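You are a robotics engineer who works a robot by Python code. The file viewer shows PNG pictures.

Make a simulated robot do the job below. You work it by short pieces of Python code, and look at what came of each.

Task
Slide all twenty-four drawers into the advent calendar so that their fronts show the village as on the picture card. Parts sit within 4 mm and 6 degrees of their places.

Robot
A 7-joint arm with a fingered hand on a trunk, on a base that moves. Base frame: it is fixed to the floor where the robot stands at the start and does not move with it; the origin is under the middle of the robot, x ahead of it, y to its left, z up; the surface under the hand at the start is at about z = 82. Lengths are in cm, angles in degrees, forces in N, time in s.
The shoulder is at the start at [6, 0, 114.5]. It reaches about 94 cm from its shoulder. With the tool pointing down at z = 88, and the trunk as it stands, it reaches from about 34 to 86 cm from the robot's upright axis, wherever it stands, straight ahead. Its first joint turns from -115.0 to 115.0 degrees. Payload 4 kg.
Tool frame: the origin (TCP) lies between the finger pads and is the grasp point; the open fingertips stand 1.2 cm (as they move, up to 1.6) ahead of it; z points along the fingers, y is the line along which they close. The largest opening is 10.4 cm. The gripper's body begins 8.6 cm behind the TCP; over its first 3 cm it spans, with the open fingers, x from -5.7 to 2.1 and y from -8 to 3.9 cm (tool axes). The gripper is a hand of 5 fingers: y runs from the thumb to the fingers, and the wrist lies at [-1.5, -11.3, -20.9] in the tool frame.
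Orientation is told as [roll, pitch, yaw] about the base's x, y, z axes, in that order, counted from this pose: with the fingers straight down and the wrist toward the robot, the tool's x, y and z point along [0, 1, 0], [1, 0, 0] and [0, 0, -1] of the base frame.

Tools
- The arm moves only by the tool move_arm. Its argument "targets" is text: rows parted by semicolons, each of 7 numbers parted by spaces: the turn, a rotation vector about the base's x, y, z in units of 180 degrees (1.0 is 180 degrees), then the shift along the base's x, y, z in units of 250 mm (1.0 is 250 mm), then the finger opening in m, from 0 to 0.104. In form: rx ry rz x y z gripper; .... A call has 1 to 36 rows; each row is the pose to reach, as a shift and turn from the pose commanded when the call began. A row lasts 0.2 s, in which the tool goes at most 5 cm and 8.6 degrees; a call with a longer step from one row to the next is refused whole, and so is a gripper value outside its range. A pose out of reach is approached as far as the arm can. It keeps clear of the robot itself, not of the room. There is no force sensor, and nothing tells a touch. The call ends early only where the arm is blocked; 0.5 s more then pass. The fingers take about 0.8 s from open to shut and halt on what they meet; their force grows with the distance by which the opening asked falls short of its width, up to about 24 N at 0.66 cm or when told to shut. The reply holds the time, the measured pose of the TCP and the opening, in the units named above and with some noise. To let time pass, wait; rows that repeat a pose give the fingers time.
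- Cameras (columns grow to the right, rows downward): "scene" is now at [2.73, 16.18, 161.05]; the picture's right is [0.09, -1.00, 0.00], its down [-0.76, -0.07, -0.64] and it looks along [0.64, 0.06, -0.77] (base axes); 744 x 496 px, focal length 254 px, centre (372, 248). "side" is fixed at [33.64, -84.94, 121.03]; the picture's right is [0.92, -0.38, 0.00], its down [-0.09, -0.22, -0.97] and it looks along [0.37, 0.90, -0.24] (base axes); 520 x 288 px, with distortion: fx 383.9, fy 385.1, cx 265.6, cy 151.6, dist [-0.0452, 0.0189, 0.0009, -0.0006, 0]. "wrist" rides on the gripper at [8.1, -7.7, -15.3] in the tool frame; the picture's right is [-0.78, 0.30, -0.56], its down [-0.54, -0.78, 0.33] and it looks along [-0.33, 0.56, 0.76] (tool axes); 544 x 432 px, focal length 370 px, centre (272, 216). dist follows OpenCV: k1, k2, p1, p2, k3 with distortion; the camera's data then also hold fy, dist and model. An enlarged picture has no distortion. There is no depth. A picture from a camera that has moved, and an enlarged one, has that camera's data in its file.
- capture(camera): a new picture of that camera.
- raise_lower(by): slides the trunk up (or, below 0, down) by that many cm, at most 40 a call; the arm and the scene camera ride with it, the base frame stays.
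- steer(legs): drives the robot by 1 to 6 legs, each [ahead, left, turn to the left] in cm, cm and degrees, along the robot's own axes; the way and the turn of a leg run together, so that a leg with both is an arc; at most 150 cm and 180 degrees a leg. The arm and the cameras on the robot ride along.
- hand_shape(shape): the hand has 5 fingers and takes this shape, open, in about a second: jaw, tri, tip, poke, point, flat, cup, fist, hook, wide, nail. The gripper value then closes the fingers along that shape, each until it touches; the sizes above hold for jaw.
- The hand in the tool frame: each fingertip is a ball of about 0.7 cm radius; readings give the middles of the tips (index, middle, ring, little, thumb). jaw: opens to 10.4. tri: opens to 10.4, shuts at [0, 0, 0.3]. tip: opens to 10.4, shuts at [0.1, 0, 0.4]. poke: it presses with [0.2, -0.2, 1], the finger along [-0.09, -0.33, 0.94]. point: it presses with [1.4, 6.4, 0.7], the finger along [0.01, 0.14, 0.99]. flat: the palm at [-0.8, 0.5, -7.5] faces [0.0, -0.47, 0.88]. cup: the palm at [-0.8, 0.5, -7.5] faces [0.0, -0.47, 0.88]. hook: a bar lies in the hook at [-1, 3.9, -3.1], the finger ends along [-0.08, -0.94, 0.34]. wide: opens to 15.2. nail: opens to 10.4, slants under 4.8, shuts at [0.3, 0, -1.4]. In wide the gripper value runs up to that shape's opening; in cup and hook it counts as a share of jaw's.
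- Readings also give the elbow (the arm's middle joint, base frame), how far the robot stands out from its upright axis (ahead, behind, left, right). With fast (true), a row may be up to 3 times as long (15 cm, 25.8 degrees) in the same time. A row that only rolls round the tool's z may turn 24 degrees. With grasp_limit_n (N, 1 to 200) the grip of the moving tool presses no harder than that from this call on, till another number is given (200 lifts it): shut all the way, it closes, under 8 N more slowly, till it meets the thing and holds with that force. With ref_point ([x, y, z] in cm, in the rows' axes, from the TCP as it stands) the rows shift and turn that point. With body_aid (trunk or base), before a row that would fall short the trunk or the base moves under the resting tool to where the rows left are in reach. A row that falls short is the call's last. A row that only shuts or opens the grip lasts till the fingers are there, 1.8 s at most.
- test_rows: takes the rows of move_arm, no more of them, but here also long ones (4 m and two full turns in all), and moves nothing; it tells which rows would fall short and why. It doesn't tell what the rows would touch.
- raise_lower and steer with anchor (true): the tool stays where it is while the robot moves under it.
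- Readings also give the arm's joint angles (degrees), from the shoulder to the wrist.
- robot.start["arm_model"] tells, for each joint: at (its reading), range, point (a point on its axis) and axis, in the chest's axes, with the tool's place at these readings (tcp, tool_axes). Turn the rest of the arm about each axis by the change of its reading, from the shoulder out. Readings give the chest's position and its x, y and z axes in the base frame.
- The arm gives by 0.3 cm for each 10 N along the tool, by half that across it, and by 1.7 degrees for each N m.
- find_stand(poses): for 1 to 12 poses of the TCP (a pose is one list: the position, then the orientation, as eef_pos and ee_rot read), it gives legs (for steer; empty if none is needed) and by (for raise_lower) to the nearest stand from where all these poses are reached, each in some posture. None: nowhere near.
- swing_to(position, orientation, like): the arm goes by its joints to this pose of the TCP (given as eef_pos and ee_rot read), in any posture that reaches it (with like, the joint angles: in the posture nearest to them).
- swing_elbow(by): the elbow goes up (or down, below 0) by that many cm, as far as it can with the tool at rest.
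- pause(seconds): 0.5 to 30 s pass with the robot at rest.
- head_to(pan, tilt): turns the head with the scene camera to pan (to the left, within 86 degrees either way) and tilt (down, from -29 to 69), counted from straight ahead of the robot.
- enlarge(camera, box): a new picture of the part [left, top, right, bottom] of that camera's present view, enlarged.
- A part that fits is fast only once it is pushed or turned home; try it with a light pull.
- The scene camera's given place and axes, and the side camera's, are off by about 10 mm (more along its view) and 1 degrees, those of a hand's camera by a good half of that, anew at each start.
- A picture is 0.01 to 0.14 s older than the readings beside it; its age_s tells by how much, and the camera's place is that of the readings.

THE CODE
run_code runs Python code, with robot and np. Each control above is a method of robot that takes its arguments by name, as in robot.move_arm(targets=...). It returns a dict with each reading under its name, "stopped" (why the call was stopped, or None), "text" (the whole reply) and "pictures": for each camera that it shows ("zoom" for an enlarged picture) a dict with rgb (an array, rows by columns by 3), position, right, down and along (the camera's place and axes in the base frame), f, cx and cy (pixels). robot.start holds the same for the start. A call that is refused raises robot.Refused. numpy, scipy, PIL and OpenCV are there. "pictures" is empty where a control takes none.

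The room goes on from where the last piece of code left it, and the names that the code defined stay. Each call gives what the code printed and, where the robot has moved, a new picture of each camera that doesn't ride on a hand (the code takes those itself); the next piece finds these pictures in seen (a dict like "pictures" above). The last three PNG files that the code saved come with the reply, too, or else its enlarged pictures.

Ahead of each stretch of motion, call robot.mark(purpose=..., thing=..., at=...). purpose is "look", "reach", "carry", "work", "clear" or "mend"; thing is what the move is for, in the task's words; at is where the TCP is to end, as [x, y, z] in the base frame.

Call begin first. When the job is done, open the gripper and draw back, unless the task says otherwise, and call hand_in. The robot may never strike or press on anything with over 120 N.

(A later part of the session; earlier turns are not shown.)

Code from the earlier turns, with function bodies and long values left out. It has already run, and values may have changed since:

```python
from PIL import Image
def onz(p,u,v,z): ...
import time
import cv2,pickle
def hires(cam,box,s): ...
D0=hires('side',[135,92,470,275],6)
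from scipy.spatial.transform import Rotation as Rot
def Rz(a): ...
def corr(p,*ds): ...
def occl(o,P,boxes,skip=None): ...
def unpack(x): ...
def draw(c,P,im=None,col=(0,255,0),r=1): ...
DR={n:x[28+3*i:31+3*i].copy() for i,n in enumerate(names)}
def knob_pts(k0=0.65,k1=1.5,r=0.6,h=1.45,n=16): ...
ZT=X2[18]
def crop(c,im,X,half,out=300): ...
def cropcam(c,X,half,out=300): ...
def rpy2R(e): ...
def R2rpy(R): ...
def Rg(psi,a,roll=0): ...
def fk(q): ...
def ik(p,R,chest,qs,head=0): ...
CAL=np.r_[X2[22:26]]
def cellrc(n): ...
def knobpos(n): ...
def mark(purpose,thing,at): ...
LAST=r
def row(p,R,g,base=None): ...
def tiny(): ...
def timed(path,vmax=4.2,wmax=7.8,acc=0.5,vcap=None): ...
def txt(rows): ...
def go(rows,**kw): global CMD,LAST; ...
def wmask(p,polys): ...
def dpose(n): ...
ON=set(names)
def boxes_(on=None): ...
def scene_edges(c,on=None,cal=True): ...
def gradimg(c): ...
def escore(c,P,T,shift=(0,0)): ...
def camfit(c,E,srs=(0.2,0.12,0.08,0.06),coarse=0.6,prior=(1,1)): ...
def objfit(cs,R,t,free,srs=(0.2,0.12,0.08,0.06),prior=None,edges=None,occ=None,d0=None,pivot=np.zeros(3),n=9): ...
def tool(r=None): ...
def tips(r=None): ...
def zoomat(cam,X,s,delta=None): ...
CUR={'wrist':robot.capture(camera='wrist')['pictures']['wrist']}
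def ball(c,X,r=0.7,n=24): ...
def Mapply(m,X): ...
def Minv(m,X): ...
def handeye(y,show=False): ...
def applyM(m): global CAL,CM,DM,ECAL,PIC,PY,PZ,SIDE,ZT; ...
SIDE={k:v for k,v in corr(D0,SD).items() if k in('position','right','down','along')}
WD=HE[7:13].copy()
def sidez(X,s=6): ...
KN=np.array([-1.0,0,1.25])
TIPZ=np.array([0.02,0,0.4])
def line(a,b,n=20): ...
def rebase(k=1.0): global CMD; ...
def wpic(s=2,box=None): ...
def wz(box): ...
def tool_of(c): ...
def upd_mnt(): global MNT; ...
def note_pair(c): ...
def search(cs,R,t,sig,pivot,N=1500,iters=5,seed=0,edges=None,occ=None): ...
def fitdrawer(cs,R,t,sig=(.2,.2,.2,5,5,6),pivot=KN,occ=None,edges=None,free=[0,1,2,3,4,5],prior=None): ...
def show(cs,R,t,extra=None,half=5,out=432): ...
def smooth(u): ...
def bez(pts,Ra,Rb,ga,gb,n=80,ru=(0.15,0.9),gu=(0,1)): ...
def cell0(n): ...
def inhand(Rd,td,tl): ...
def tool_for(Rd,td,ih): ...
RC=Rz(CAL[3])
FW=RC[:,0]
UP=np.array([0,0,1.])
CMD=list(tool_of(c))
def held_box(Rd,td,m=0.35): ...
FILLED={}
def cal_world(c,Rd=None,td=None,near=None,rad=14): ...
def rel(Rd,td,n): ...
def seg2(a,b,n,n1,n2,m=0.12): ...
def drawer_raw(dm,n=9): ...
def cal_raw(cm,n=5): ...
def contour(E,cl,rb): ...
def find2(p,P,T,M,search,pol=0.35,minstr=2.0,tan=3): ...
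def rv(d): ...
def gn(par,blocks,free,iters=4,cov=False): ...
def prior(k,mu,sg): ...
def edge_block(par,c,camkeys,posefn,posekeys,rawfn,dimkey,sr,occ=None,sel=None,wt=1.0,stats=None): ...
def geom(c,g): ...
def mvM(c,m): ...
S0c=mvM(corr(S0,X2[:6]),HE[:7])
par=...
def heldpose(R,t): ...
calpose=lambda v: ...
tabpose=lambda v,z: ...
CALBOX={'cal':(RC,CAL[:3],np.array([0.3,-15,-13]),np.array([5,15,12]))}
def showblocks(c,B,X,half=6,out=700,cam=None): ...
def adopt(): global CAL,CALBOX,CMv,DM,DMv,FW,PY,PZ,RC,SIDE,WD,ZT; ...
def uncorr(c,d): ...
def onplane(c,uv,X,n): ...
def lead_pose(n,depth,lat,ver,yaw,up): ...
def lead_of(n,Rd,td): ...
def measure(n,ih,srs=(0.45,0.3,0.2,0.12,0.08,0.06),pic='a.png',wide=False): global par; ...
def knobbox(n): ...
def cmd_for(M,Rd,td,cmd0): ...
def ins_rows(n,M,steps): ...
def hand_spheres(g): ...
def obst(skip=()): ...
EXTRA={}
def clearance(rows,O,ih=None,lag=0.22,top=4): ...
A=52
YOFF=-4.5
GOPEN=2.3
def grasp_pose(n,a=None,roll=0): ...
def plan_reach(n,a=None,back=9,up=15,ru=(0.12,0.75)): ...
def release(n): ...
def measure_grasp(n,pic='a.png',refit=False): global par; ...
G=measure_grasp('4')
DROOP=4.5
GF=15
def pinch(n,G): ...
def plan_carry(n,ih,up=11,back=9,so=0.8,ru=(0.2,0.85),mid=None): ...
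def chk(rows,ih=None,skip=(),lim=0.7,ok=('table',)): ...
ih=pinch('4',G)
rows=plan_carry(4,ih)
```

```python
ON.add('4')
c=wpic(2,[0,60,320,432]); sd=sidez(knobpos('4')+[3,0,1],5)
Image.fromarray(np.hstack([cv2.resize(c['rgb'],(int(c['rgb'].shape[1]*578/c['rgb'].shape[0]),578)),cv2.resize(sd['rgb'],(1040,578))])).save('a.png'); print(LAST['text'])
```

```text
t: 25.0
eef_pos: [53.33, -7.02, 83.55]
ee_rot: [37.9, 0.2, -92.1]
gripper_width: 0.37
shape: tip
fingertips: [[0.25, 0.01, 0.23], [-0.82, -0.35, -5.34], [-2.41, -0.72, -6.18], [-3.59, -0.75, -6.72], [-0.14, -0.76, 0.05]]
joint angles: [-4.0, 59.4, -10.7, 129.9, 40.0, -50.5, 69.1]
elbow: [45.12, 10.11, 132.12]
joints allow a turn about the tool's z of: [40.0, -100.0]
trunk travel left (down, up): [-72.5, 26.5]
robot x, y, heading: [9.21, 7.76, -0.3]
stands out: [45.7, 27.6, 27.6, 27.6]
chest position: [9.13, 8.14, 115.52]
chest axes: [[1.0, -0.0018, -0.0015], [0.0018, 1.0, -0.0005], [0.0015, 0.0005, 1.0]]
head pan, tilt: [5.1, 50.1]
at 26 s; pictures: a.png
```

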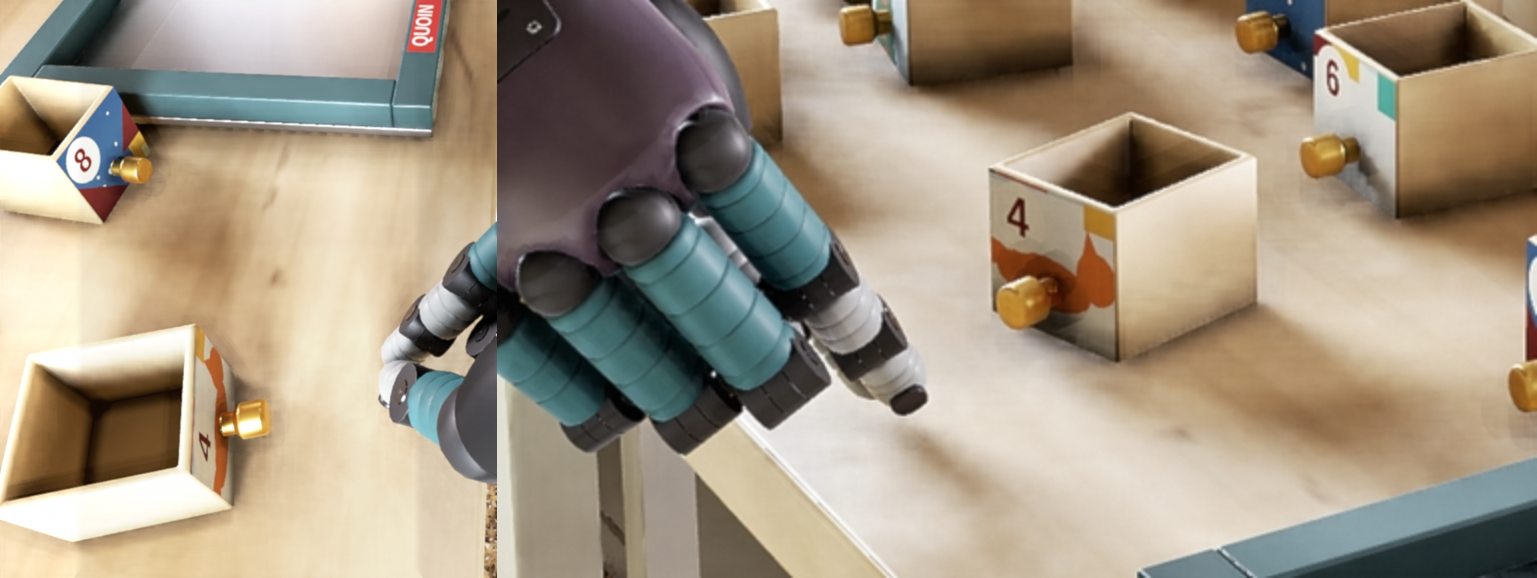

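```python
def relocate(n,cs,guess,sig=(.5,.5,0.02,.05,.05,6)):
    R,t=Rz(guess[2]),np.r_[guess[:2],ZT]; bx=boxes_(); d0,sc=search(cs,R,t,sig,np.array([2.4,0,0]),occ=(bx,n))
    R=R@rv([0,0,d0[5]]); t=t+Rz(guess[2])@(d0[:3]*[1,1,0]+[2.4,0,0])-R@[2.4,0,0]
    P={'d':np.r_[t[:2],guess[2]+d0[5]],'zt':np.array([ZT]),'dm':DMv,**{'c%d'%i:np.zeros(6) for i in range(len(cs))}}
    for sr in(0.25,0.15,0.1,0.06):
        B=[edge_block(P,c_,['c%d'%i],tabpose,['d','zt'],drawer_raw,'dm',sr,(bx,n)) for i,c_ in enumerate(cs)]
        gn(P,[b for b in B if b]+[prior('c%d'%i,0,[.003]*6 if c_['cam']=='side' else [.07]*3+[.08]*3) for i,c_ in enumerate(cs)],['d']+['c%d'%i for i in range(len(cs))],2)
    DR[n]=P['d']; print(n,DR[n],[P['c%d'%i].round(2) for i in range(len(cs))])
    global par; sv=par; par=P; im=np.hstack([showblocks(c_,[b],np.r_[DR[n][:2],ZT+2]+Rz(DR[n][2])@[2,0,0],5,400) for c_,b in zip(cs,B)]); par=sv
    return im
q=[onz(sd,(u-497)/2,v/2,ZT+3.8) for u,v in[(990,169),(1117,210),(1256,157),(1131,113)]]; d=q[2]+q[3]-q[0]-q[1]
guess=np.r_[((q[0]+q[1])/2)[:2],np.degrees(np.arctan2(d[1],d[0]))]; print(guess)
Image.fromarray(relocate('4',[corr(c,WD),sd],guess)).save('a.png')
KN=np.array([-0.82,0,1.25]); YOFF=-5
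p,R=grasp_pose('4'); D=Rz(DR['4'][2]); p0=CMD[0]
rows=timed(bez([p0,p0+UP*1.5,p+D@[-2.5,0,1.5],p],CMD[1],R,0.3,GOPEN,ru=(0,.8),gu=(0,.3)),vmax=1.6,wmax=7,acc=.4); rows+=[rows[-1]]
print(len(rows),chk(rows))
```

```text
[58.498 -3.785 25.015]
4 [58.41  -3.809 25.615] [array([ 0.02,  0.01,  0.1 ,  0.02,  0.03, -0.  ]), array([-0., -0.,  0.,  0., -0., -0.])]
  clear [('d4', 0.04, 'r7.s12'), ('table', 0.54, 'r7.s0'), ('k4', 0.54, '~r7.s12')] 
9 False
at 26 s; pictures: scene, side, a.png
```

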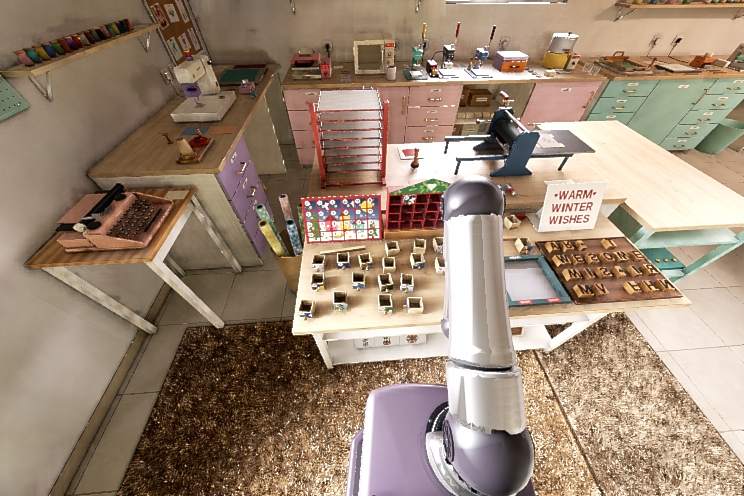

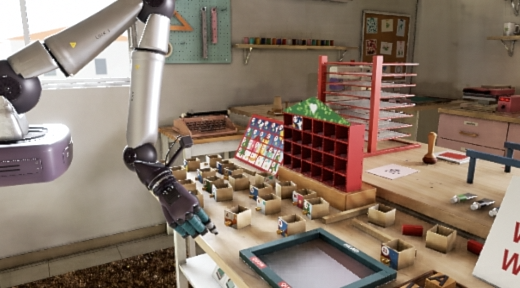

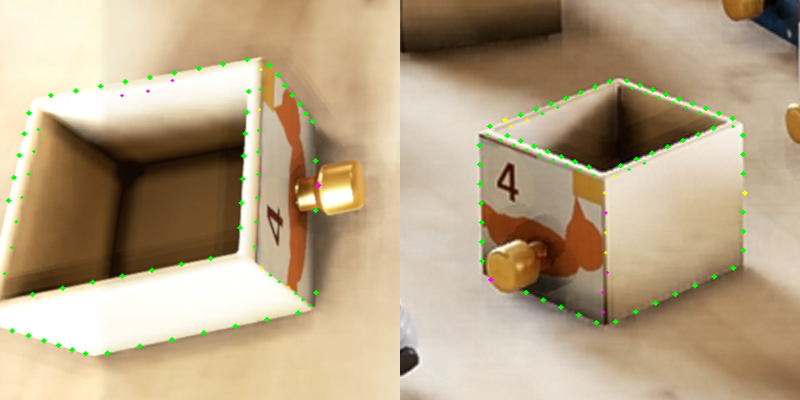

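```python
sd6=sidez(knobpos('4')); cw=corr(wz([130,250,250,345]),WD,[.02,.01,.1,.02,.03,0]); R_,t_=dpose('4')
sd21=sidez(knobpos('21')); sd8=sidez(knobpos('8'))
ims=[]
for cc,n in [(sd6,'4'),(cw,'4'),(sd8,'8'),(sd21,'21')]:
    R_,t_=dpose(n); P=knob_pts(.5,1.42,.55,1.33,20)@R_.T+t_; q=cropcam(cc,P.mean(0),1.3,380); ims.append(draw(q,P,r=1.5))
Image.fromarray(np.hstack(ims)).save('a.png')
```

```text
at 26 s; pictures: a.png
```

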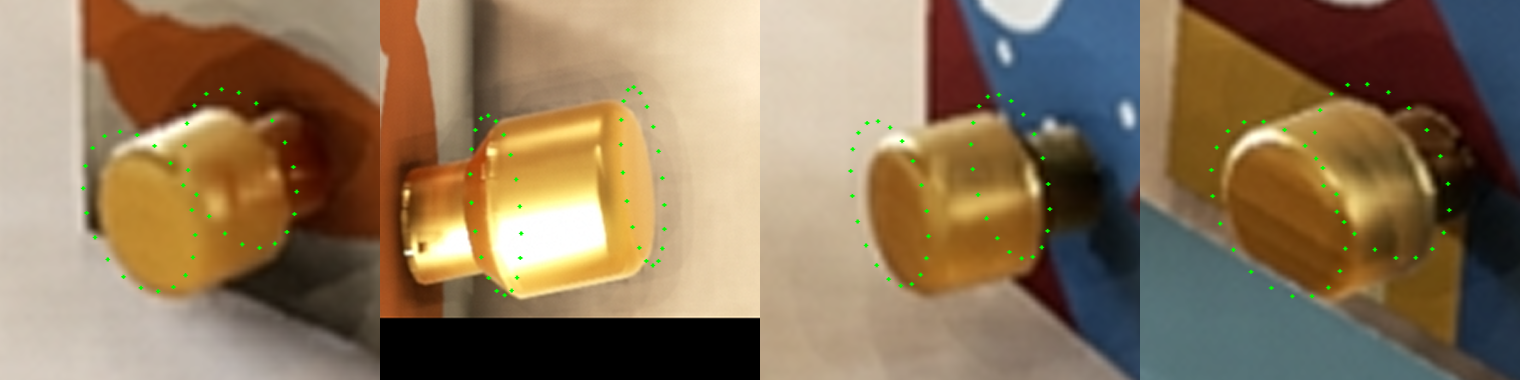

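```python
mark('mend','drawer 4',rows[-1][0]); go(rows); G=measure_grasp('4',pic=None)
def pinch(n,G,f=6,purpose='reach'):
    e=G['Rd']@G['e']; big=np.linalg.norm(e)>0.12; p=CMD[0]-0.8*e if big else CMD[0]
    mark(purpose,'drawer %s'%n,p); rows=[(p,CMD[1],1.8),(p,CMD[1],0)] if big else [(p,CMD[1],0)]
    r=go(rows,grasp_limit_n=f); print('  tips',r['fingertips'][0],r['fingertips'][4])
    R=G['TL'][1]; Rd=G['Rd']@rv([0,DROOP,0]); kn=CMD[0]+R@TIPZ
    return inhand(Rd,kn-Rd@KN,(CMD[0],R))
ih=pinch('4',G,purpose='mend')
c=wpic(2,[0,60,320,432]); sd=sidez(knobpos('4')+[2,0,1]); old=DR['4'].copy()
Image.fromarray(relocate('4',[corr(c,WD),sd],DR['4'],sig=(.2,.2,.02,.05,.05,4))).save('a.png'); print(DR['4']-old); print((tips()[[0,4]]-dpose('4')[1])@dpose('4')[0])
```

```text
t 28.4 rows 9 err [ 0.   -0.02  0.16] [ 0.2  0.3 -0.3] g 2.15 q [  2  59 -12 128  12 -54  68] chest z 115.52 
pinch-knob [-0.05 -0.04  0.07] inl 49/51 dmap [ 0.01  0.02 -0.37] w [-0.03 -0.04  0.08 -0.01  0.05 -0.05] tool-cmd [-0.02 -0.03  0.07]
t 30.0 rows 1 err [ 0.13 -0.04  0.08] [ 0.3  0.3 -0.2] g 0.55 q [  2  59 -12 128  12 -54  68] chest z 115.52 
  tips [0.18, 0.93, 0.38] [-0.04, -1.24, 0.34]
4 [58.436 -3.68  25.492] [array([-0.03, -0.02,  0.1 ,  0.03, -0.02,  0.01]), array([-0.,  0.,  0.,  0., -0., -0.])]
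[0.018 0.105 0.252]
[[-0.767 -1.141  1.433]
 [-0.772  1.039  1.345]]
at 30 s; pictures: scene, side, a.png
```

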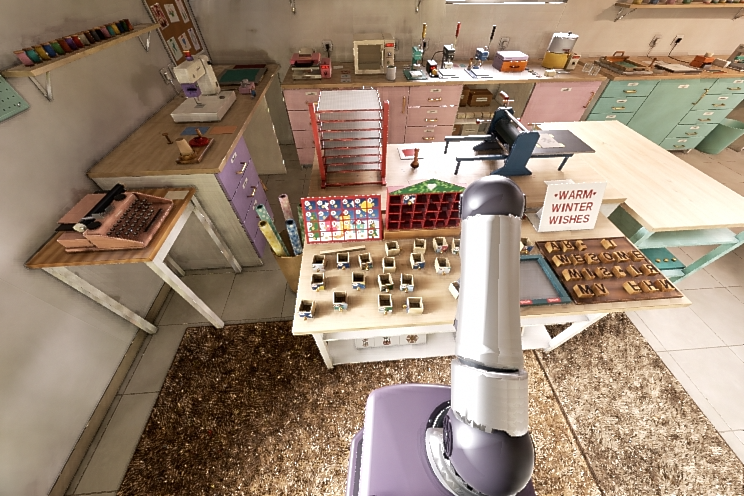

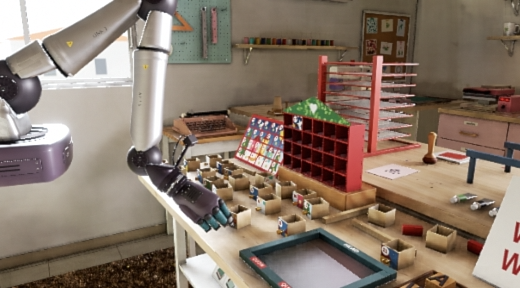

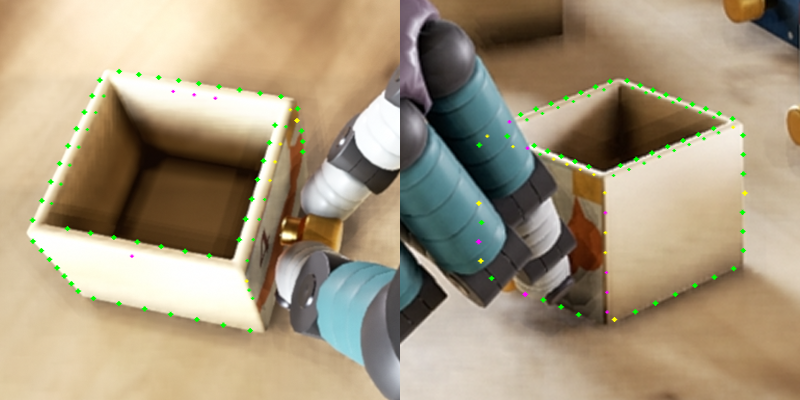

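```python
TIPZ=np.array([0.04,-0.11,0.37]); GF=12
ON.discard('4'); rows=plan_carry(4,ih)
if chk(rows,ih,ok=('table','plinth')):
    mark('carry','drawer 4',rows[-1][0]); r=go(rows,grasp_limit_n=GF); print(r['fingertips'][0],r['fingertips'][4]); M=measure(4,ih,wide=True)
```

```text
clear [('table', -0.37, '~r0.s96'), ('plinth', 0.61, 'r10.s102'), ('cal', 1.09, 'r10.s103'), ('dC', 1.42, 'r10.s90')] 
t 32.8 rows 12 err [0.1  0.1  0.07] [ 0.1  0.  -0.1] g 0.42 q [-24  64 -11  84  96 -41  20] chest z 115.76 
[0.06, 0.79, 0.39] [0.2, -1.15, 0.24]
lead(depth,lat,ver,yaw,up,roll) [-0.55  0.25 -0.02  6.81  3.73 -0.53] inl ['83/83', '51/51', '69/69', '52/58'] w [ 0.01  0.07  0.12 -0.06  0.07 -0.03] h [-0.01  0.1   0.03  4.11 -0.71 -0.54]
  tool-cmd [ 0.14  0.08 -0.01] [-0.01  0.08 -0.15] tips in drawer [[-0.89, -0.89, 1.33], [-0.79, 1.04, 1.58]]
at 33 s; pictures: scene, side, a.png
```

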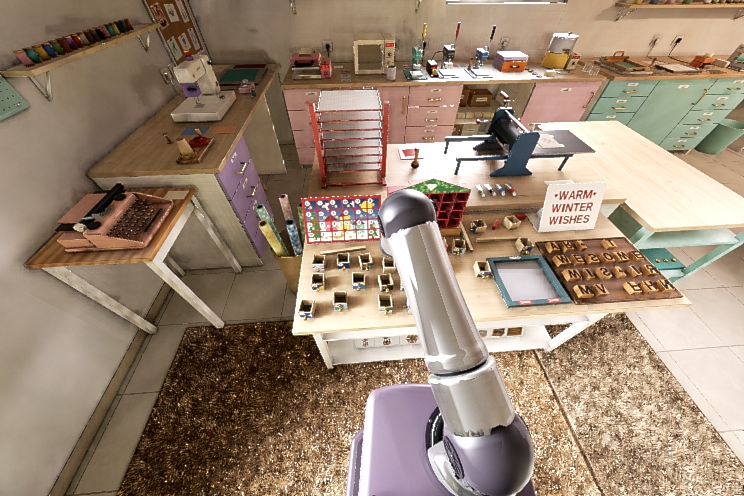

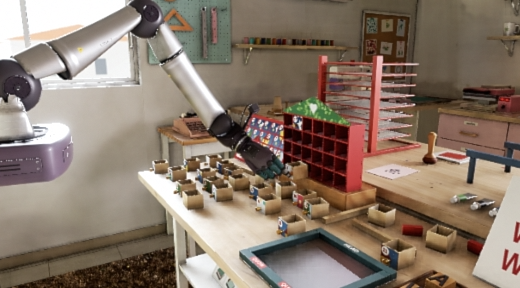

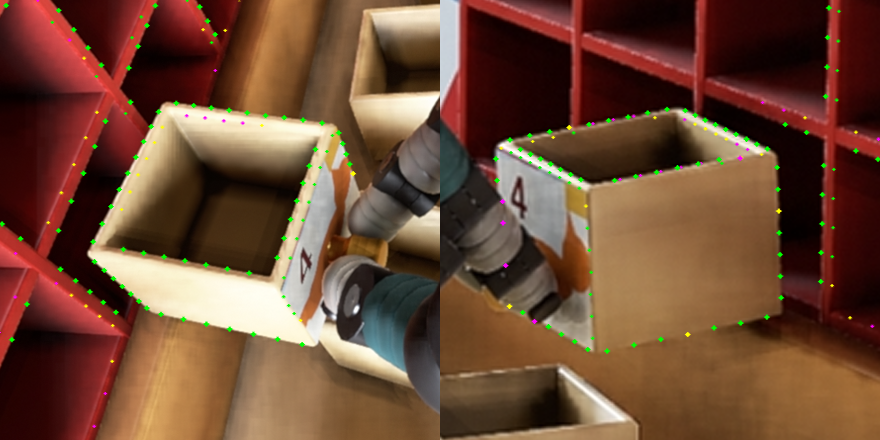

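```python
def side_ok(n,pic='b.png'):
    c=wz([100,190,340,380]); sd=sidez(cell0(n)+UP*2)
    Image.fromarray(np.hstack([cv2.resize(c['rgb'],(378,300),interpolation=cv2.INTER_AREA),cropcam(sd,cell0(n)+UP*2,4.5,300)['rgb']])).save(pic)
def insert(n,M,home=4.98):
    L=lead_of(n,M['Rd'],M['td']); steps=[]
    err=max(abs(L[1]-.19)/.2,abs(L[2]-.18)/.2,abs(L[3]-5)/2.5,abs(L[4]-5)/2.5,abs(L[5])/1.5)
    if err>1 or L[0]<-0.7: steps.append((min(-0.35,max(L[0],-0.6)+0.15),.19,.18,5,5))
    steps+=[(-0.12,.19,.18,5,5),(0.13,.16,.15,5,5),(0.18,0.0,-0.02,5,5),(0.32,-0.01,-0.04,5,5),(0.62,0.02,0,4,4),(1.05,0.04,0.02,2.5,2.5)]
    rows=ins_rows(n,M,steps); mark('carry','drawer %s'%n,rows[-1][0]); r=go(rows)
    M2=measure(n,M['ih'],pic='a.png'); L=lead_of(n,M2['Rd'],M2['td'])
    if r['stopped'] or not(0.8<L[0]<1.35 and abs(L[1]-.05)<.17 and abs(L[2]-.04)<.17 and abs(L[3]-2.5)<2.2 and abs(L[4]-2.5)<2.5): print('NOT IN AS PLANNED'); return False,M2
    return push_home(n,M2,home),M2
def push_home(n,M2,home=4.98):
    steps=[(1.5,.055,.04,1.3,1.3),(2.3,.055,.04,.3,.3),(3.3,.055,.04,0,0),(4.2,0.055,0.04,0,0),(4.75,0.055,0.04,0,0),(home,0.055,0.04,0,0)]
    rows=ins_rows(n,M2,steps); mark('carry','drawer %s'%n,rows[-1][0]); r=go(rows); side_ok(n)
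    e=(tool()[0]-CMD[0])@FW; return not r['stopped'] and e>-0.35
ok,M2=insert(4,M); print(ok)
```

```text
t 34.7 rows 6 err [ 0.07 -0.07 -0.  ] [ 0.4  0.1 -0. ] g 0.42 q [-22  64 -11  82  94 -36  17] chest z 115.75 
lead(depth,lat,ver,yaw,up,roll) [ 0.98  0.08  0.03  2.17  3.11 -0.12] inl ['82/82', '31/31', '71/71', '31/38'] w [-0.02 -0.02  0.04  0.07  0.01 -0.03] h [ 0.02 -0.04 -0.02 -0.54 -0.58  0.23]
  tool-cmd [ 0.1  -0.01 -0.05] [ 0.33  0.1  -0.02] tips in drawer [[-0.88, -0.91, 1.32], [-0.77, 1.02, 1.59]]
t 36.1 rows 6 err [-0.09  0.02  0.06] [ 0.2  0.1 -0.3] g 0.42 q [-17  66  -7  72 102 -37   1] chest z 115.68 
True
at 36 s; pictures: scene, side, a.png, b.png
```

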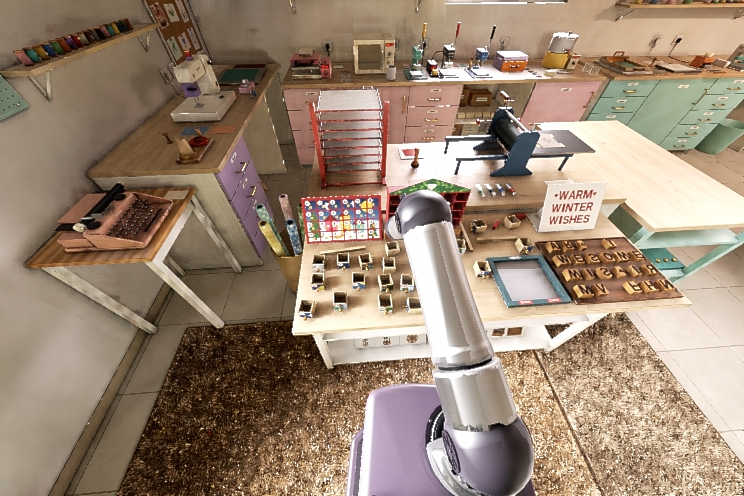

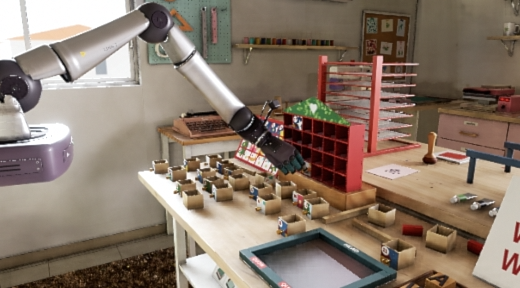

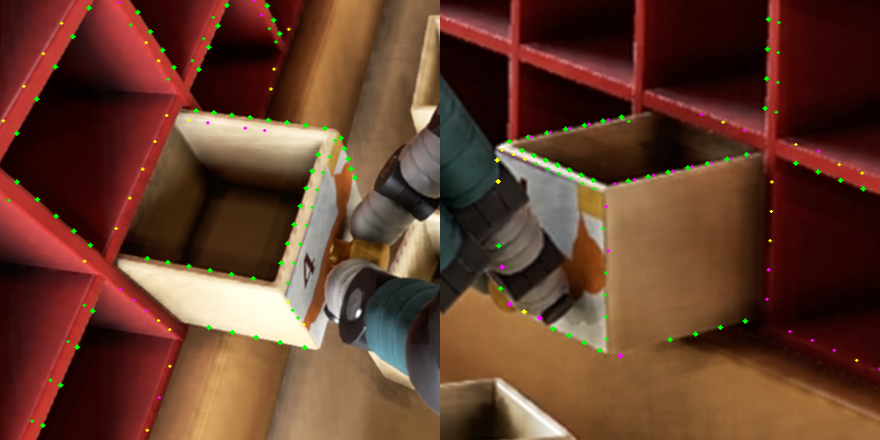

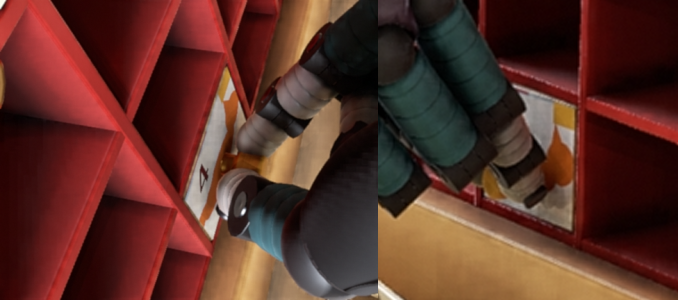

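```python
KN=np.array([-0.82,0,1.22]); DROOP=5.3
def held(r=None):
    f=np.array((r or LAST)['fingertips']); return 1.7<f[0,1]-f[4,1]<2.45
def fetch(n,prev=None,a=None,num=None,reach={},carry={},refit=False):
    global G,M,M2,ih,rows
    num=num or int(n)
    if prev is not None: release(prev)
    rows=plan_reach(n,a,**reach)
    if not chk(rows,ok=('table','cal','d'+n,'k'+n,'K%s'%prev)): print('PATH?'); return False
    mark('reach','drawer %s'%num,rows[-1][0]); r=go(rows)
    if r['stopped']: return False
    G=measure_grasp(n,pic='c.png',refit=refit)
    if np.linalg.norm(G['e'])>0.4: print('GRASP OFF'); return False
    return bring(n,num,carry)
def bring(n,num,carry={}):
    global G,M,M2,ih,rows
    ih=pinch(num,G)
    if not held(): print('NOT HELD'); return False
    ON.discard(n); return deliver(num,carry)
def deliver(num,carry={}):
    global G,M,M2,ih,rows
    rows=plan_carry(num,ih,**carry)
    if not chk(rows,ih,ok=('table','plinth')): print('PATH?'); return False
    mark('carry','drawer %s'%num,rows[-1][0]); r=go(rows,grasp_limit_n=GF)
    if r['stopped'] or not held(): print('NOT HELD'); return False
    M=measure(num,ih,wide=True); L=lead_of(num,M['Rd'],M['td'])
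    if abs(L[0]+.8)>.55 or abs(L[1]-.2)>.8 or abs(L[2]-.2)>.9 or abs(L[5])>6: print('ODD POSE'); return False
    ok,M2=insert(num,M); return ok
print(fetch('22',4))
```

```text
t 37.5 rows 1 err [-0.07  0.03  0.1 ] [ 0.2  0.1 -0.2] g 2.58 q [-17  66  -7  72 102 -37   1] chest z 115.69 
  clear [('d22', 0.04, 'r13.s12'), ('cal', 0.13, '~r0.s12'), ('k22', 0.4, '~r14.s12'), ('table', 0.47, 'r13.s0'), ('K4', 0.51, '~r0.s12'), ('plinth', 1.1, '~r0.s0')] 
t 40.8 rows 15 err [-0.11  0.01  0.06] [ 0.1  0.  -0.3] g 2.51 q [-51  58   1 118 104 -52  47] chest z 115.54 
pinch-knob [-0.12  0.14  0.03] inl 48/51 dmap [-0.   -0.01 -0.07] w [ 0.    0.07  0.03  0.01  0.09 -0.04] tool-cmd [-0.14  0.12  0.04]
t 42.5 rows 2 err [-0.31  0.11  0.07] [ 0.2  0.2 -0.2] g 0.87 q [-51  58   1 118 104 -52  47] chest z 115.53 
  tips [0.09, 0.86, 0.41] [0.0, -1.19, 0.26]
  clear [('table', -0.49, '~r0.s96'), ('plinth', 0.61, 'r11.s102'), ('cal', 1.09, 'r11.s103'), ('d14', 1.39, 'r11.s84')] 
t 45.5 rows 13 err [0.12 0.1  0.05] [ 0.4  0.1 -0.3] g 0.63 q [-31  66  -6  78 104 -51  17] chest z 115.45 
lead(depth,lat,ver,yaw,up,roll) [-0.55  0.21 -0.02  3.54  5.12 -3.02] inl ['68/68', '34/44', '75/85', '24/51'] w [-0.08 -0.01  0.02 -0.09  0.09 -0.01] h [-0.02  0.01  0.1   1.05 -0.99  0.78]
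  tool-cmd [ 0.2   0.07 -0.01] [ 0.38  0.21 -0.23] tips in drawer [[-0.95, -0.85, 1.28], [-0.88, 1.05, 1.38]]
t 47.4 rows 7 err [-0.14  0.08  0.01] [ 0.1 -0.1 -0. ] g 0.64 q [-28  65  -4  76 107 -48  11] chest z 115.36 
lead(depth,lat,ver,yaw,up,roll) [0.77 0.02 0.09 2.63 2.34 1.4 ] inl ['62/62', '32/32', '74/84', '22/33'] w [-0.05  0.04  0.05  0.05  0.09 -0.09] h [-0.    0.    0.02  1.55  0.52 -0.24]
  tool-cmd [-0.04  0.02 -0.06] [ 0.16 -0.04 -0.12] tips in drawer [[-0.92, -0.86, 1.22], [-0.98, 1.0, 1.36]]
NOT IN AS PLANNED
False
at 47 s; pictures: scene, side, c.png, a.png
```

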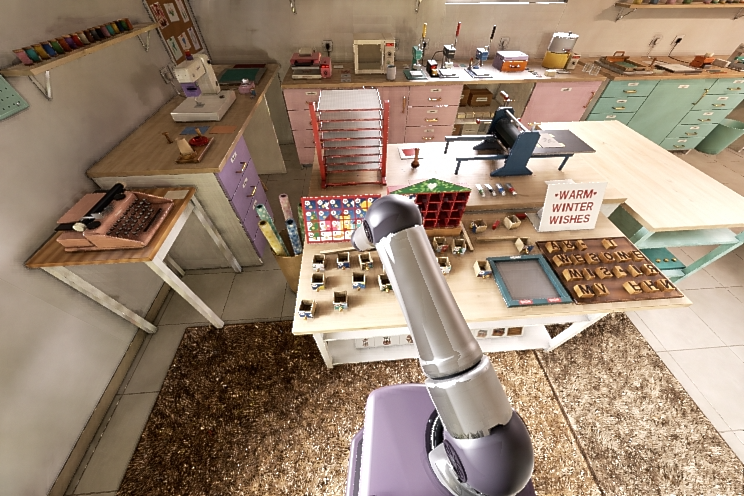

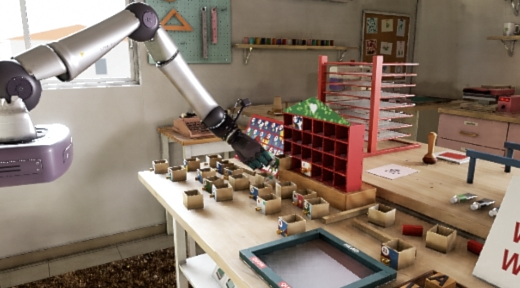

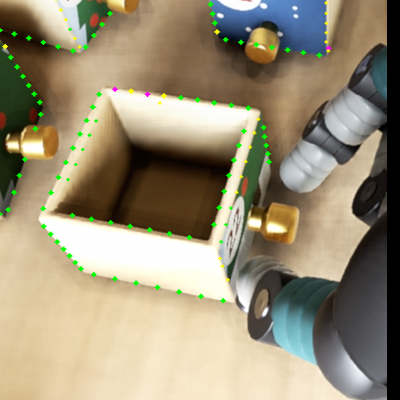

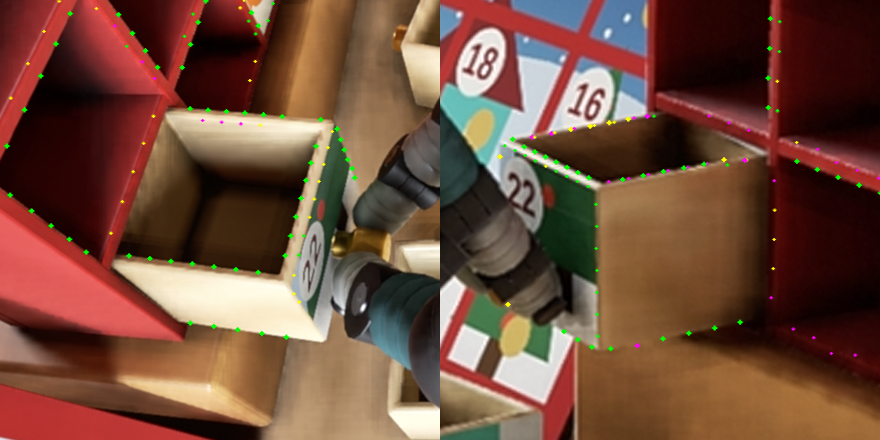

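```python
print(push_home(22,M2))
def fit_held(n,c,sd,Rd,td,srs,w0=None,rollp=2.0):
    P={'WD':WD,'w':np.zeros(6) if w0 is None else w0.copy(),'s':np.zeros(6),'cal':CAL,'dm':DMv,'cm':CMv,'h':np.zeros(6)}; hp=heldpose(Rd,td); X=cell0(n)+UP*2; o=corr(c,WD)['position']
    out=lambda Q:((Q-CAL[:3])@FW<-0.15)|~occl(o,Q,{'c':(RC,CAL[:3],np.array([-.15,-15,-13]),np.array([5,15,12]))})
    for sr in srs:
        ob={**held_box(*hp(P['h'])),**{k:knobbox(k) for k in FILLED}}
        B=[edge_block(P,c,['WD','w'],calpose,['cal'],cal_raw,'cm',min(sr,.15),(ob,),sel=lambda Q:np.linalg.norm(Q-X,axis=1)<16),
           edge_block(P,c,['WD','w'],hp,['h'],drawer_raw,'dm',sr,sel=out),
           edge_block(P,sd,['s'],calpose,['cal'],cal_raw,'cm',min(sr,.1),(ob,),sel=lambda Q:((Q-X)@RC[:,1]<0)|(Q[:,2]<X[2]-4)),
           edge_block(P,sd,['s'],hp,['h'],drawer_raw,'dm',sr,sel=lambda Q:((Q-CAL[:3])@FW<-0.15)&~handocc(sd['position'],Q,c))]
        gn(P,[b for b in B if b]+[prior('w',0,[.08]*3+[.1]*3),prior('s',0,[.003]*3+[.004]*3),prior('h',0,[.25]*3+[rollp,4,4])],['w','s','h'],2)
    cnt=[]
    for b in B:
        if b is None: cnt.append((0,0)); continue
        uv,w,ww,k=b[1].info; e=abs(b[1](*[P[q] for q in b[0]])/ww/k)[w>.28]; cnt.append((int((e<.035).sum()),len(e)))
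    return P,B,hp(P['h']),cnt
def handocc(o,Q,c):
    p,R=tool_of(c); S=hand_spheres(1.0)[:60]; C=S[:,:3]@R.T+p; d=Q-o; L=np.linalg.norm(d,axis=1); d/=L[:,None]
    s=d@(C-o).T; d2=((C-o)**2).sum(1)-s**2; return ((d2<(S[:,3]+.1)**2)&(s<L[:,None])).any(1)
def measure(n,ih,pic='a.png',wide=False,pics=None):
    if pics: c,sd=pics; tl=tool_of(c); Rd,td=tl[1]@ih[0],tl[0]+tl[1]@ih[1]
    else:
        c=wpic(2,[0,60,320,432]); note_pair(c); tl=tool_of(c); Rd,td=tl[1]@ih[0],tl[0]+tl[1]@ih[1]; sd=sidez(td+Rd@[3.5,0,1.5])
    starts=[(np.zeros(6),(0.45,0.3,0.2,0.12,0.08,0.06))]+[(s,(0.25,0.15,0.1,0.06)) for s in(1,2,3,4)]; best=None
    for s,srs in starts:
        d0=s if not np.isscalar(s) else search([corr(c,WD),sd],Rd,td,(.12,.12,.12,1.0*s**.7,2.5*s**.5,2.5*s**.5),KN,seed=s)[0]
        res=fit_held(n,c,sd,*heldpose(Rd,td)(d0),srs); cnt=res[3]; sc=cnt[1][0]+cnt[3][0]
        if best is None or sc>best[0]: best=(sc,res)
        if cnt[1][0]>=0.93*cnt[1][1] and cnt[3][0]>=0.8*cnt[3][1] and cnt[1][1]>20: best=(sc,res); break
    P,B,(Rd2,td2),cnt=best[1]; TL=tool_of(uncorr(corr(c,WD,P['w']),WD)); good=cnt[1][0]>=0.88*cnt[1][1] and cnt[3][0]>=0.68*cnt[3][1] and cnt[0][0]>=0.7*cnt[0][1]
    print('lead',lead_of(n,Rd2,td2).round(2),'inl',cnt,'w',P['w'][:3].round(2),'tool-cmd',(TL[0]-CMD[0]).round(2),'' if good else 'POOR FIT')
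    global par; sv=par; par=P; Xc=td2+Rd2@[3,0,2]
    if pic: Image.fromarray(np.hstack([showblocks(c,B[:2],Xc,6,340,cam=corr(c,WD)),showblocks(sd,B[2:],Xc,5,340)])).save(pic)
    par=sv
    return dict(Rd=Rd2,td=td2,TL=TL,ih=inhand(Rd2,td2,TL),c=c,sd=sd,P=P,good=good)
t0=time.time(); _=measure(22,ih,pics=(M['c'],M['sd'])); print(time.time()-t0)
```

```text
t 48.9 rows 6 err [-0.19  0.05 -0.02] [ 0.2  0.1 -0.1] g 0.63 q [-24  69  -2  65 109 -50  -2] chest z 115.36 
True
lead [-0.57  0.03  0.21  2.74  5.59 -0.18] inl [(67, 67), (51, 51), (76, 86), (35, 47)] w [-0.1   0.01  0.04] tool-cmd [-5.8  -0.53 -0.48] 
8.576969146728516
at 49 s; pictures: scene, side, b.png, a.png
```

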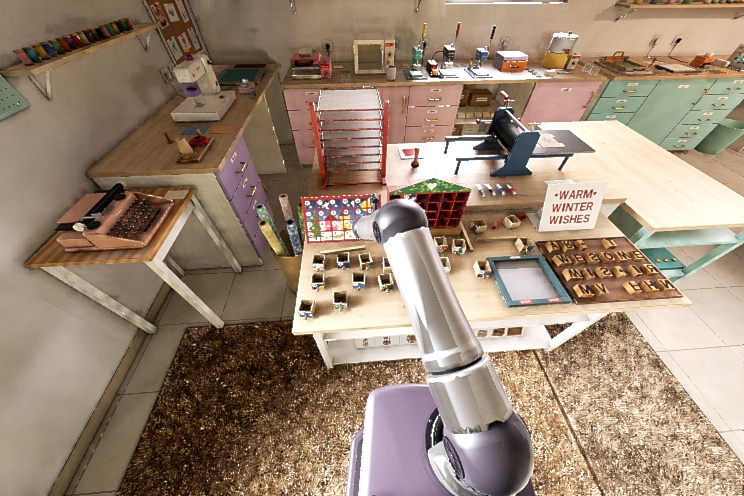

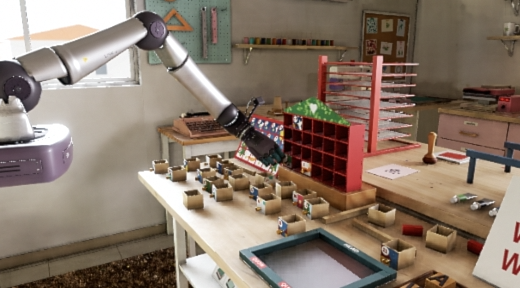

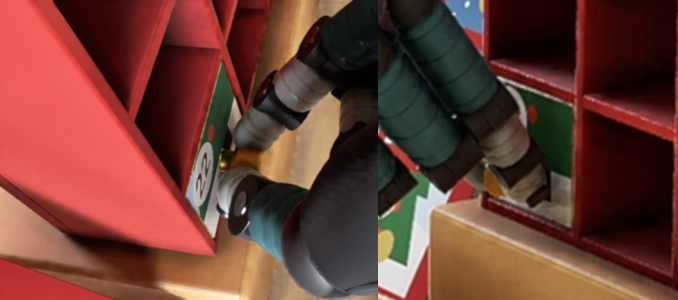

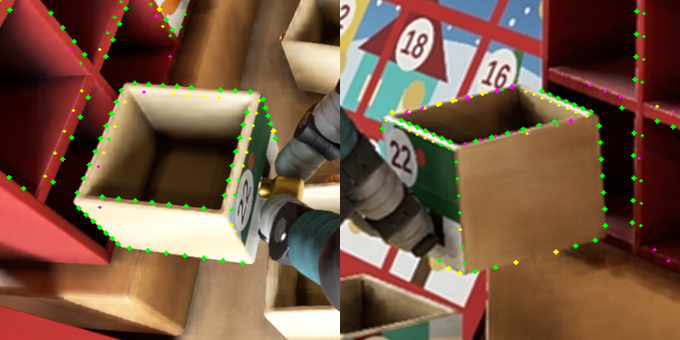

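```python
def insert(n,M,home=4.98):
    if not M.get('good',True): return False,M
    L=lead_of(n,M['Rd'],M['td']); steps=[]
    err=max(abs(L[1]-.19)/.2,abs(L[2]-.18)/.2,abs(L[3]-5)/2.5,abs(L[4]-5)/2.5,abs(L[5])/1.5)
    if err>1 or L[0]<-0.7: steps.append((min(-0.35,max(L[0],-0.6)+0.15),.19,.18,5,5))
    steps+=[(-0.1,.19,.18,5,5),(0.16,.16,.15,5,5),(0.22,0.0,-0.02,5,5),(0.36,-0.01,-0.04,5,5),(0.66,0.02,0,4,4),(1.1,0.04,0.02,2.5,2.5)]
    rows=ins_rows(n,M,steps); mark('carry','drawer %s'%n,rows[-1][0]); r=go(rows)
    M2=measure(n,M['ih'],pic='c.png'); L=lead_of(n,M2['Rd'],M2['td'])
    if r['stopped'] or not(0.7<L[0]<1.45 and abs(L[1]-.05)<.17 and abs(L[2]-.04)<.17 and abs(L[3]-2.5)<2.2 and abs(L[4]-2.5)<2.5): print('NOT IN AS PLANNED'); return False,M2
    return push_home(n,M2,home),M2
def pinch(n,G,f=6,purpose='reach'):
    e=G['Rd']@G['e']; big=np.linalg.norm(e)>0.2; p=CMD[0]-0.9*e if big else CMD[0]
    mark(purpose,'drawer %s'%n,p); rows=[(p,CMD[1],1.8),(p,CMD[1],0)] if big else [(p,CMD[1],0)]
    r=go(rows,grasp_limit_n=f); print('  tips',r['fingertips'][0],r['fingertips'][4])
    R=G['TL'][1]; Rd=G['Rd']@rv([0,DROOP,0]); kn=CMD[0]+R@TIPZ
    return inhand(Rd,kn-Rd@KN,(CMD[0],R))
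KN=np.array([-0.79,0,1.22])
print(fetch('18',22))
```

```text
t 50.3 rows 1 err [-0.06 -0.08 -0.01] [0.2 0.1 0. ] g 2.59 q [-24  69  -2  65 109 -50  -2] chest z 115.36 
  clear [('cal', -0.08, '~r0.s12'), ('d18', 0.01, 'r13.s12'), ('k18', 0.36, '~r14.s12'), ('table', 0.47, 'r13.s0'), ('K22', 0.54, '~r1.s0'), ('plinth', 0.99, '~r0.s0'), ('card2', 1.46, '~r0.s14')] 
t 53.6 rows 15 err [-0.04 -0.14  0.03] [ 0.   0.  -0.5] g 2.23 q [-57  63   8  95 117 -66  32] chest z 115.56 
pinch-knob [-0.12 -0.16  0.05] inl 48/51 dmap [ 0.09  0.05 -1.42] w [ 0.03  0.02  0.07  0.15  0.04 -0.06] tool-cmd [-0.01 -0.1   0.05]
t 55.3 rows 2 err [-0.   -0.02  0.09] [ 0.2  0.  -0.4] g 0.24 q [-57  63   8  95 117 -66  32] chest z 115.56 
  tips [0.21, 1.03, 0.51] [-0.02, -1.09, 0.33]
  clear [('table', -0.51, '~r0.s96'), ('cal', 1.09, 'r15.s103')] 
t 58.9 rows 17 err [0.07 0.07 0.02] [ 0.2  0.4 -0.2] g 0.25 q [-16  58 -17  87  88 -31  21] chest z 115.68 
lead [-0.67  0.18  0.15  3.26  4.51  0.44] inl [(63, 63), (48, 48), (48, 51), (48, 49)] w [0.03 0.01 0.08] tool-cmd [ 0.08 -0.05  0.  ] 
t 60.6 rows 6 err [-0.29  0.14  0.11] [ 0.4  0.3 -0.2] g 0.27 q [-14  59 -14  83  94 -32  12] chest z 115.48 
lead [0.72 0.34 0.08 9.15 1.54 2.57] inl [(66, 66), (32, 32), (3, 5), (27, 29)] w [ 0.12  0.01 -0.12] tool-cmd [-0.46  0.17  0.04] 
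NOT IN AS PLANNED
False
at 61 s; pictures: scene, side, a.png, c.png
```

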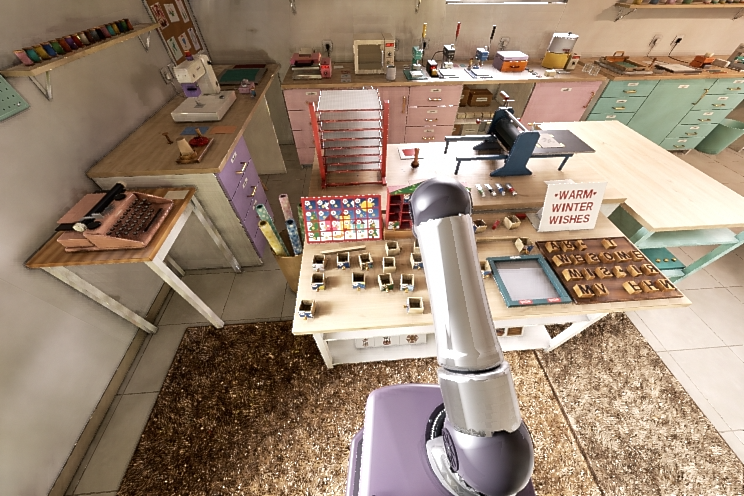

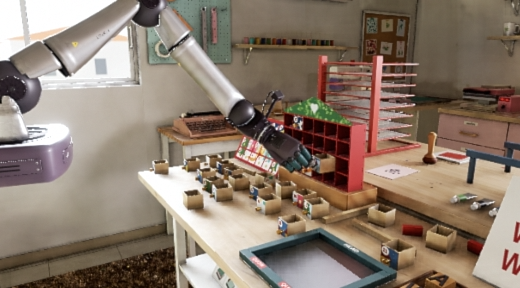

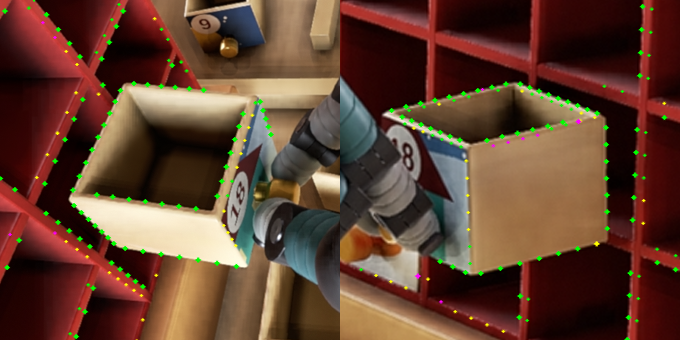

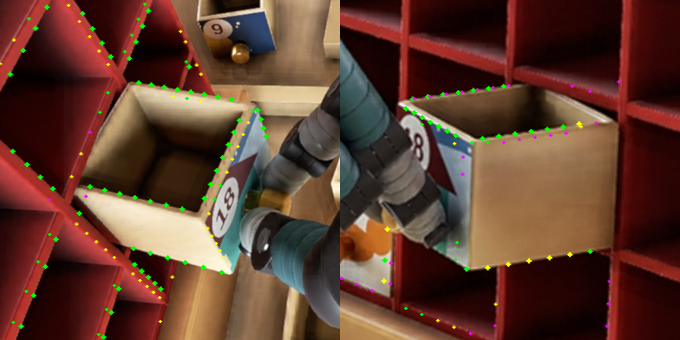

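```python
def side_full():
    p=hires('side',[278,95,368,200],6); p.update(SIDE); return p
def fit_cal(sdf,occ={},tilt=False,pic='a.png',srs=(0.4,0.25,0.15,0.1,0.06),extra=[]):
    P={'s':np.zeros(6),'c':np.zeros(6),'cm':CMv}; piv=np.array([5.5,0,-8.85])
    cp=lambda d:(RC@rv(d[3:]),CAL[:3]+RC@(d[:3]+piv-rv(d[3:])@piv))
    ob={**occ,**{k:knobbox(k) for k in FILLED}}; cc=CUR['wrist']=robot.capture(camera='wrist')['pictures']['wrist']
    for sr in srs:
        B=[edge_block(P,sdf,['s'],cp,['c'],cal_raw,'cm',sr,(ob,),sel=lambda Q:~handocc(sdf['position'],Q,cc))]
        gn(P,B+[prior('c',0,[1,.1,.003,.01,2 if tilt else .01,2])],['c'],2)
    uv,w,ww,k=B[0][1].info; e=abs(B[0][1](*[P[q] for q in B[0][0]])/ww/k)[w>.28]; print('cal delta',P['c'],(e<.035).sum(),len(e))
    global par; sv=par; par=P
    if pic: Image.fromarray(showblocks(sdf,B,CAL[:3],15,700)).save(pic)
    par=sv
    return P['c']
sdf=side_full(); fit_cal(sdf,held_box(M2['Rd'],M2['td']),tilt=True)
# difference to the start picture
q0_=cropcam(geom(D0,SIDE),CAL[:3]+RC@[2,-12,0],13,700); q1_=cropcam(sdf,CAL[:3]+RC@[2,-12,0],13,700)
g0=cv2.cvtColor(q0_['rgb'],cv2.COLOR_RGB2GRAY); g1=cv2.cvtColor(q1_['rgb'],cv2.COLOR_RGB2GRAY)
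Image.fromarray(np.stack([g0,g1,g1],-1)).save('b.png'); print(LAST['fingertips'],LAST['eef_pos'],CMD[0])
```

```text
cal delta [ 0.217 -0.032 -0.001 -0.004  0.038  0.779] 144 154
[[0.09, 0.89, 0.39], [-0.8, -0.23, -5.87], [-2.52, -0.32, -6.63], [-3.68, -0.45, -7.12], [0.05, -1.09, 0.33]] [82.79, 1.38, 93.1] [83.079  1.244 92.994]
at 61 s; pictures: a.png, b.png
```

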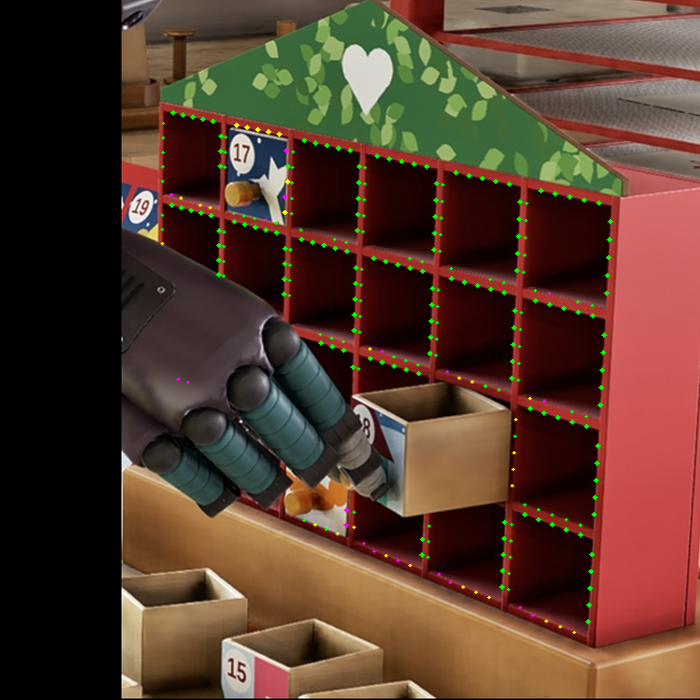

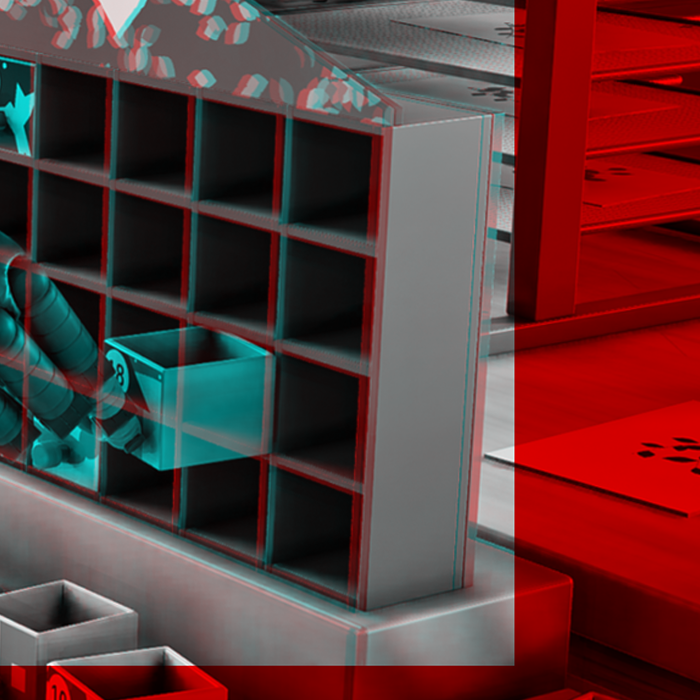

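```python
def set_cal(d):
    global CAL,RC,FW,CALBOX
    piv=np.array([5.5,0,-8.85]); d=np.array(d)*[1,1,0,0,0,1]
    CAL=np.r_[CAL[:3]+RC@(d[:3]+piv-rv(d[3:])@piv),CAL[3]+d[5]]; RC=Rz(CAL[3]); FW=RC[:,0]; CALBOX={'cal':(RC,CAL[:3],np.array([0.3,-15,-13]),np.array([5,15,12]))}
CAL_START=CAL.copy(); TILT=6.5
set_cal(fit_cal(sdf,held_box(M2['Rd'],M2['td']),pic=None)); print(CAL)
p,R=cmd_for(M,*lead_pose(18,-0.6,0.2,0.2,TILT,TILT),CMD); 
R=lead_pose(18,-0.6,0.2,0.2,TILT,TILT)[0]@M['ih'][0].T; p=tool_for(*lead_pose(18,-0.6,0.2,0.2,TILT,TILT),M['ih'])[0]
rows=[(CMD[0]-FW*0.5,CMD[1],0),(CMD[0]-FW*1.1,CMD[1],0),(p,R,0),(p,R,0)]; print((p-CMD[0])@RC)
mark('mend','drawer 18',p); go(rows)
sdf=side_full(); set_cal(fit_cal(sdf,held_box(*lead_pose(18,-0.6,0.2,0.2,TILT,TILT),m=.8),pic=None,srs=(.15,.1,.06))); print(CAL)
M=measure(18,M['ih'])
```

```text
cal delta [ 0.235 -0.02  -0.    -0.003  0.002  0.779] 144 154
[87.376  8.916 95.882  9.439]
[-1.483  0.057 -0.245]
t 62.1 rows 4 err [-0.01 -0.06 -0.01] [0.3 0.2 0.1] g 0.28 q [-17  60 -16  86  89 -33  23] chest z 115.52 
cal delta [-0.003 -0.006 -0.    -0.003  0.002 -0.003] 154 165
[87.374  8.91  95.882  9.435]
lead [-0.51  0.43  0.13  9.23  5.29  3.13] inl [(60, 60), (49, 50), (54, 54), (49, 50)] w [-0.05  0.05  0.13] tool-cmd [ 0.01 -0.02 -0.06]
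at 62 s; pictures: scene, side, a.png
```

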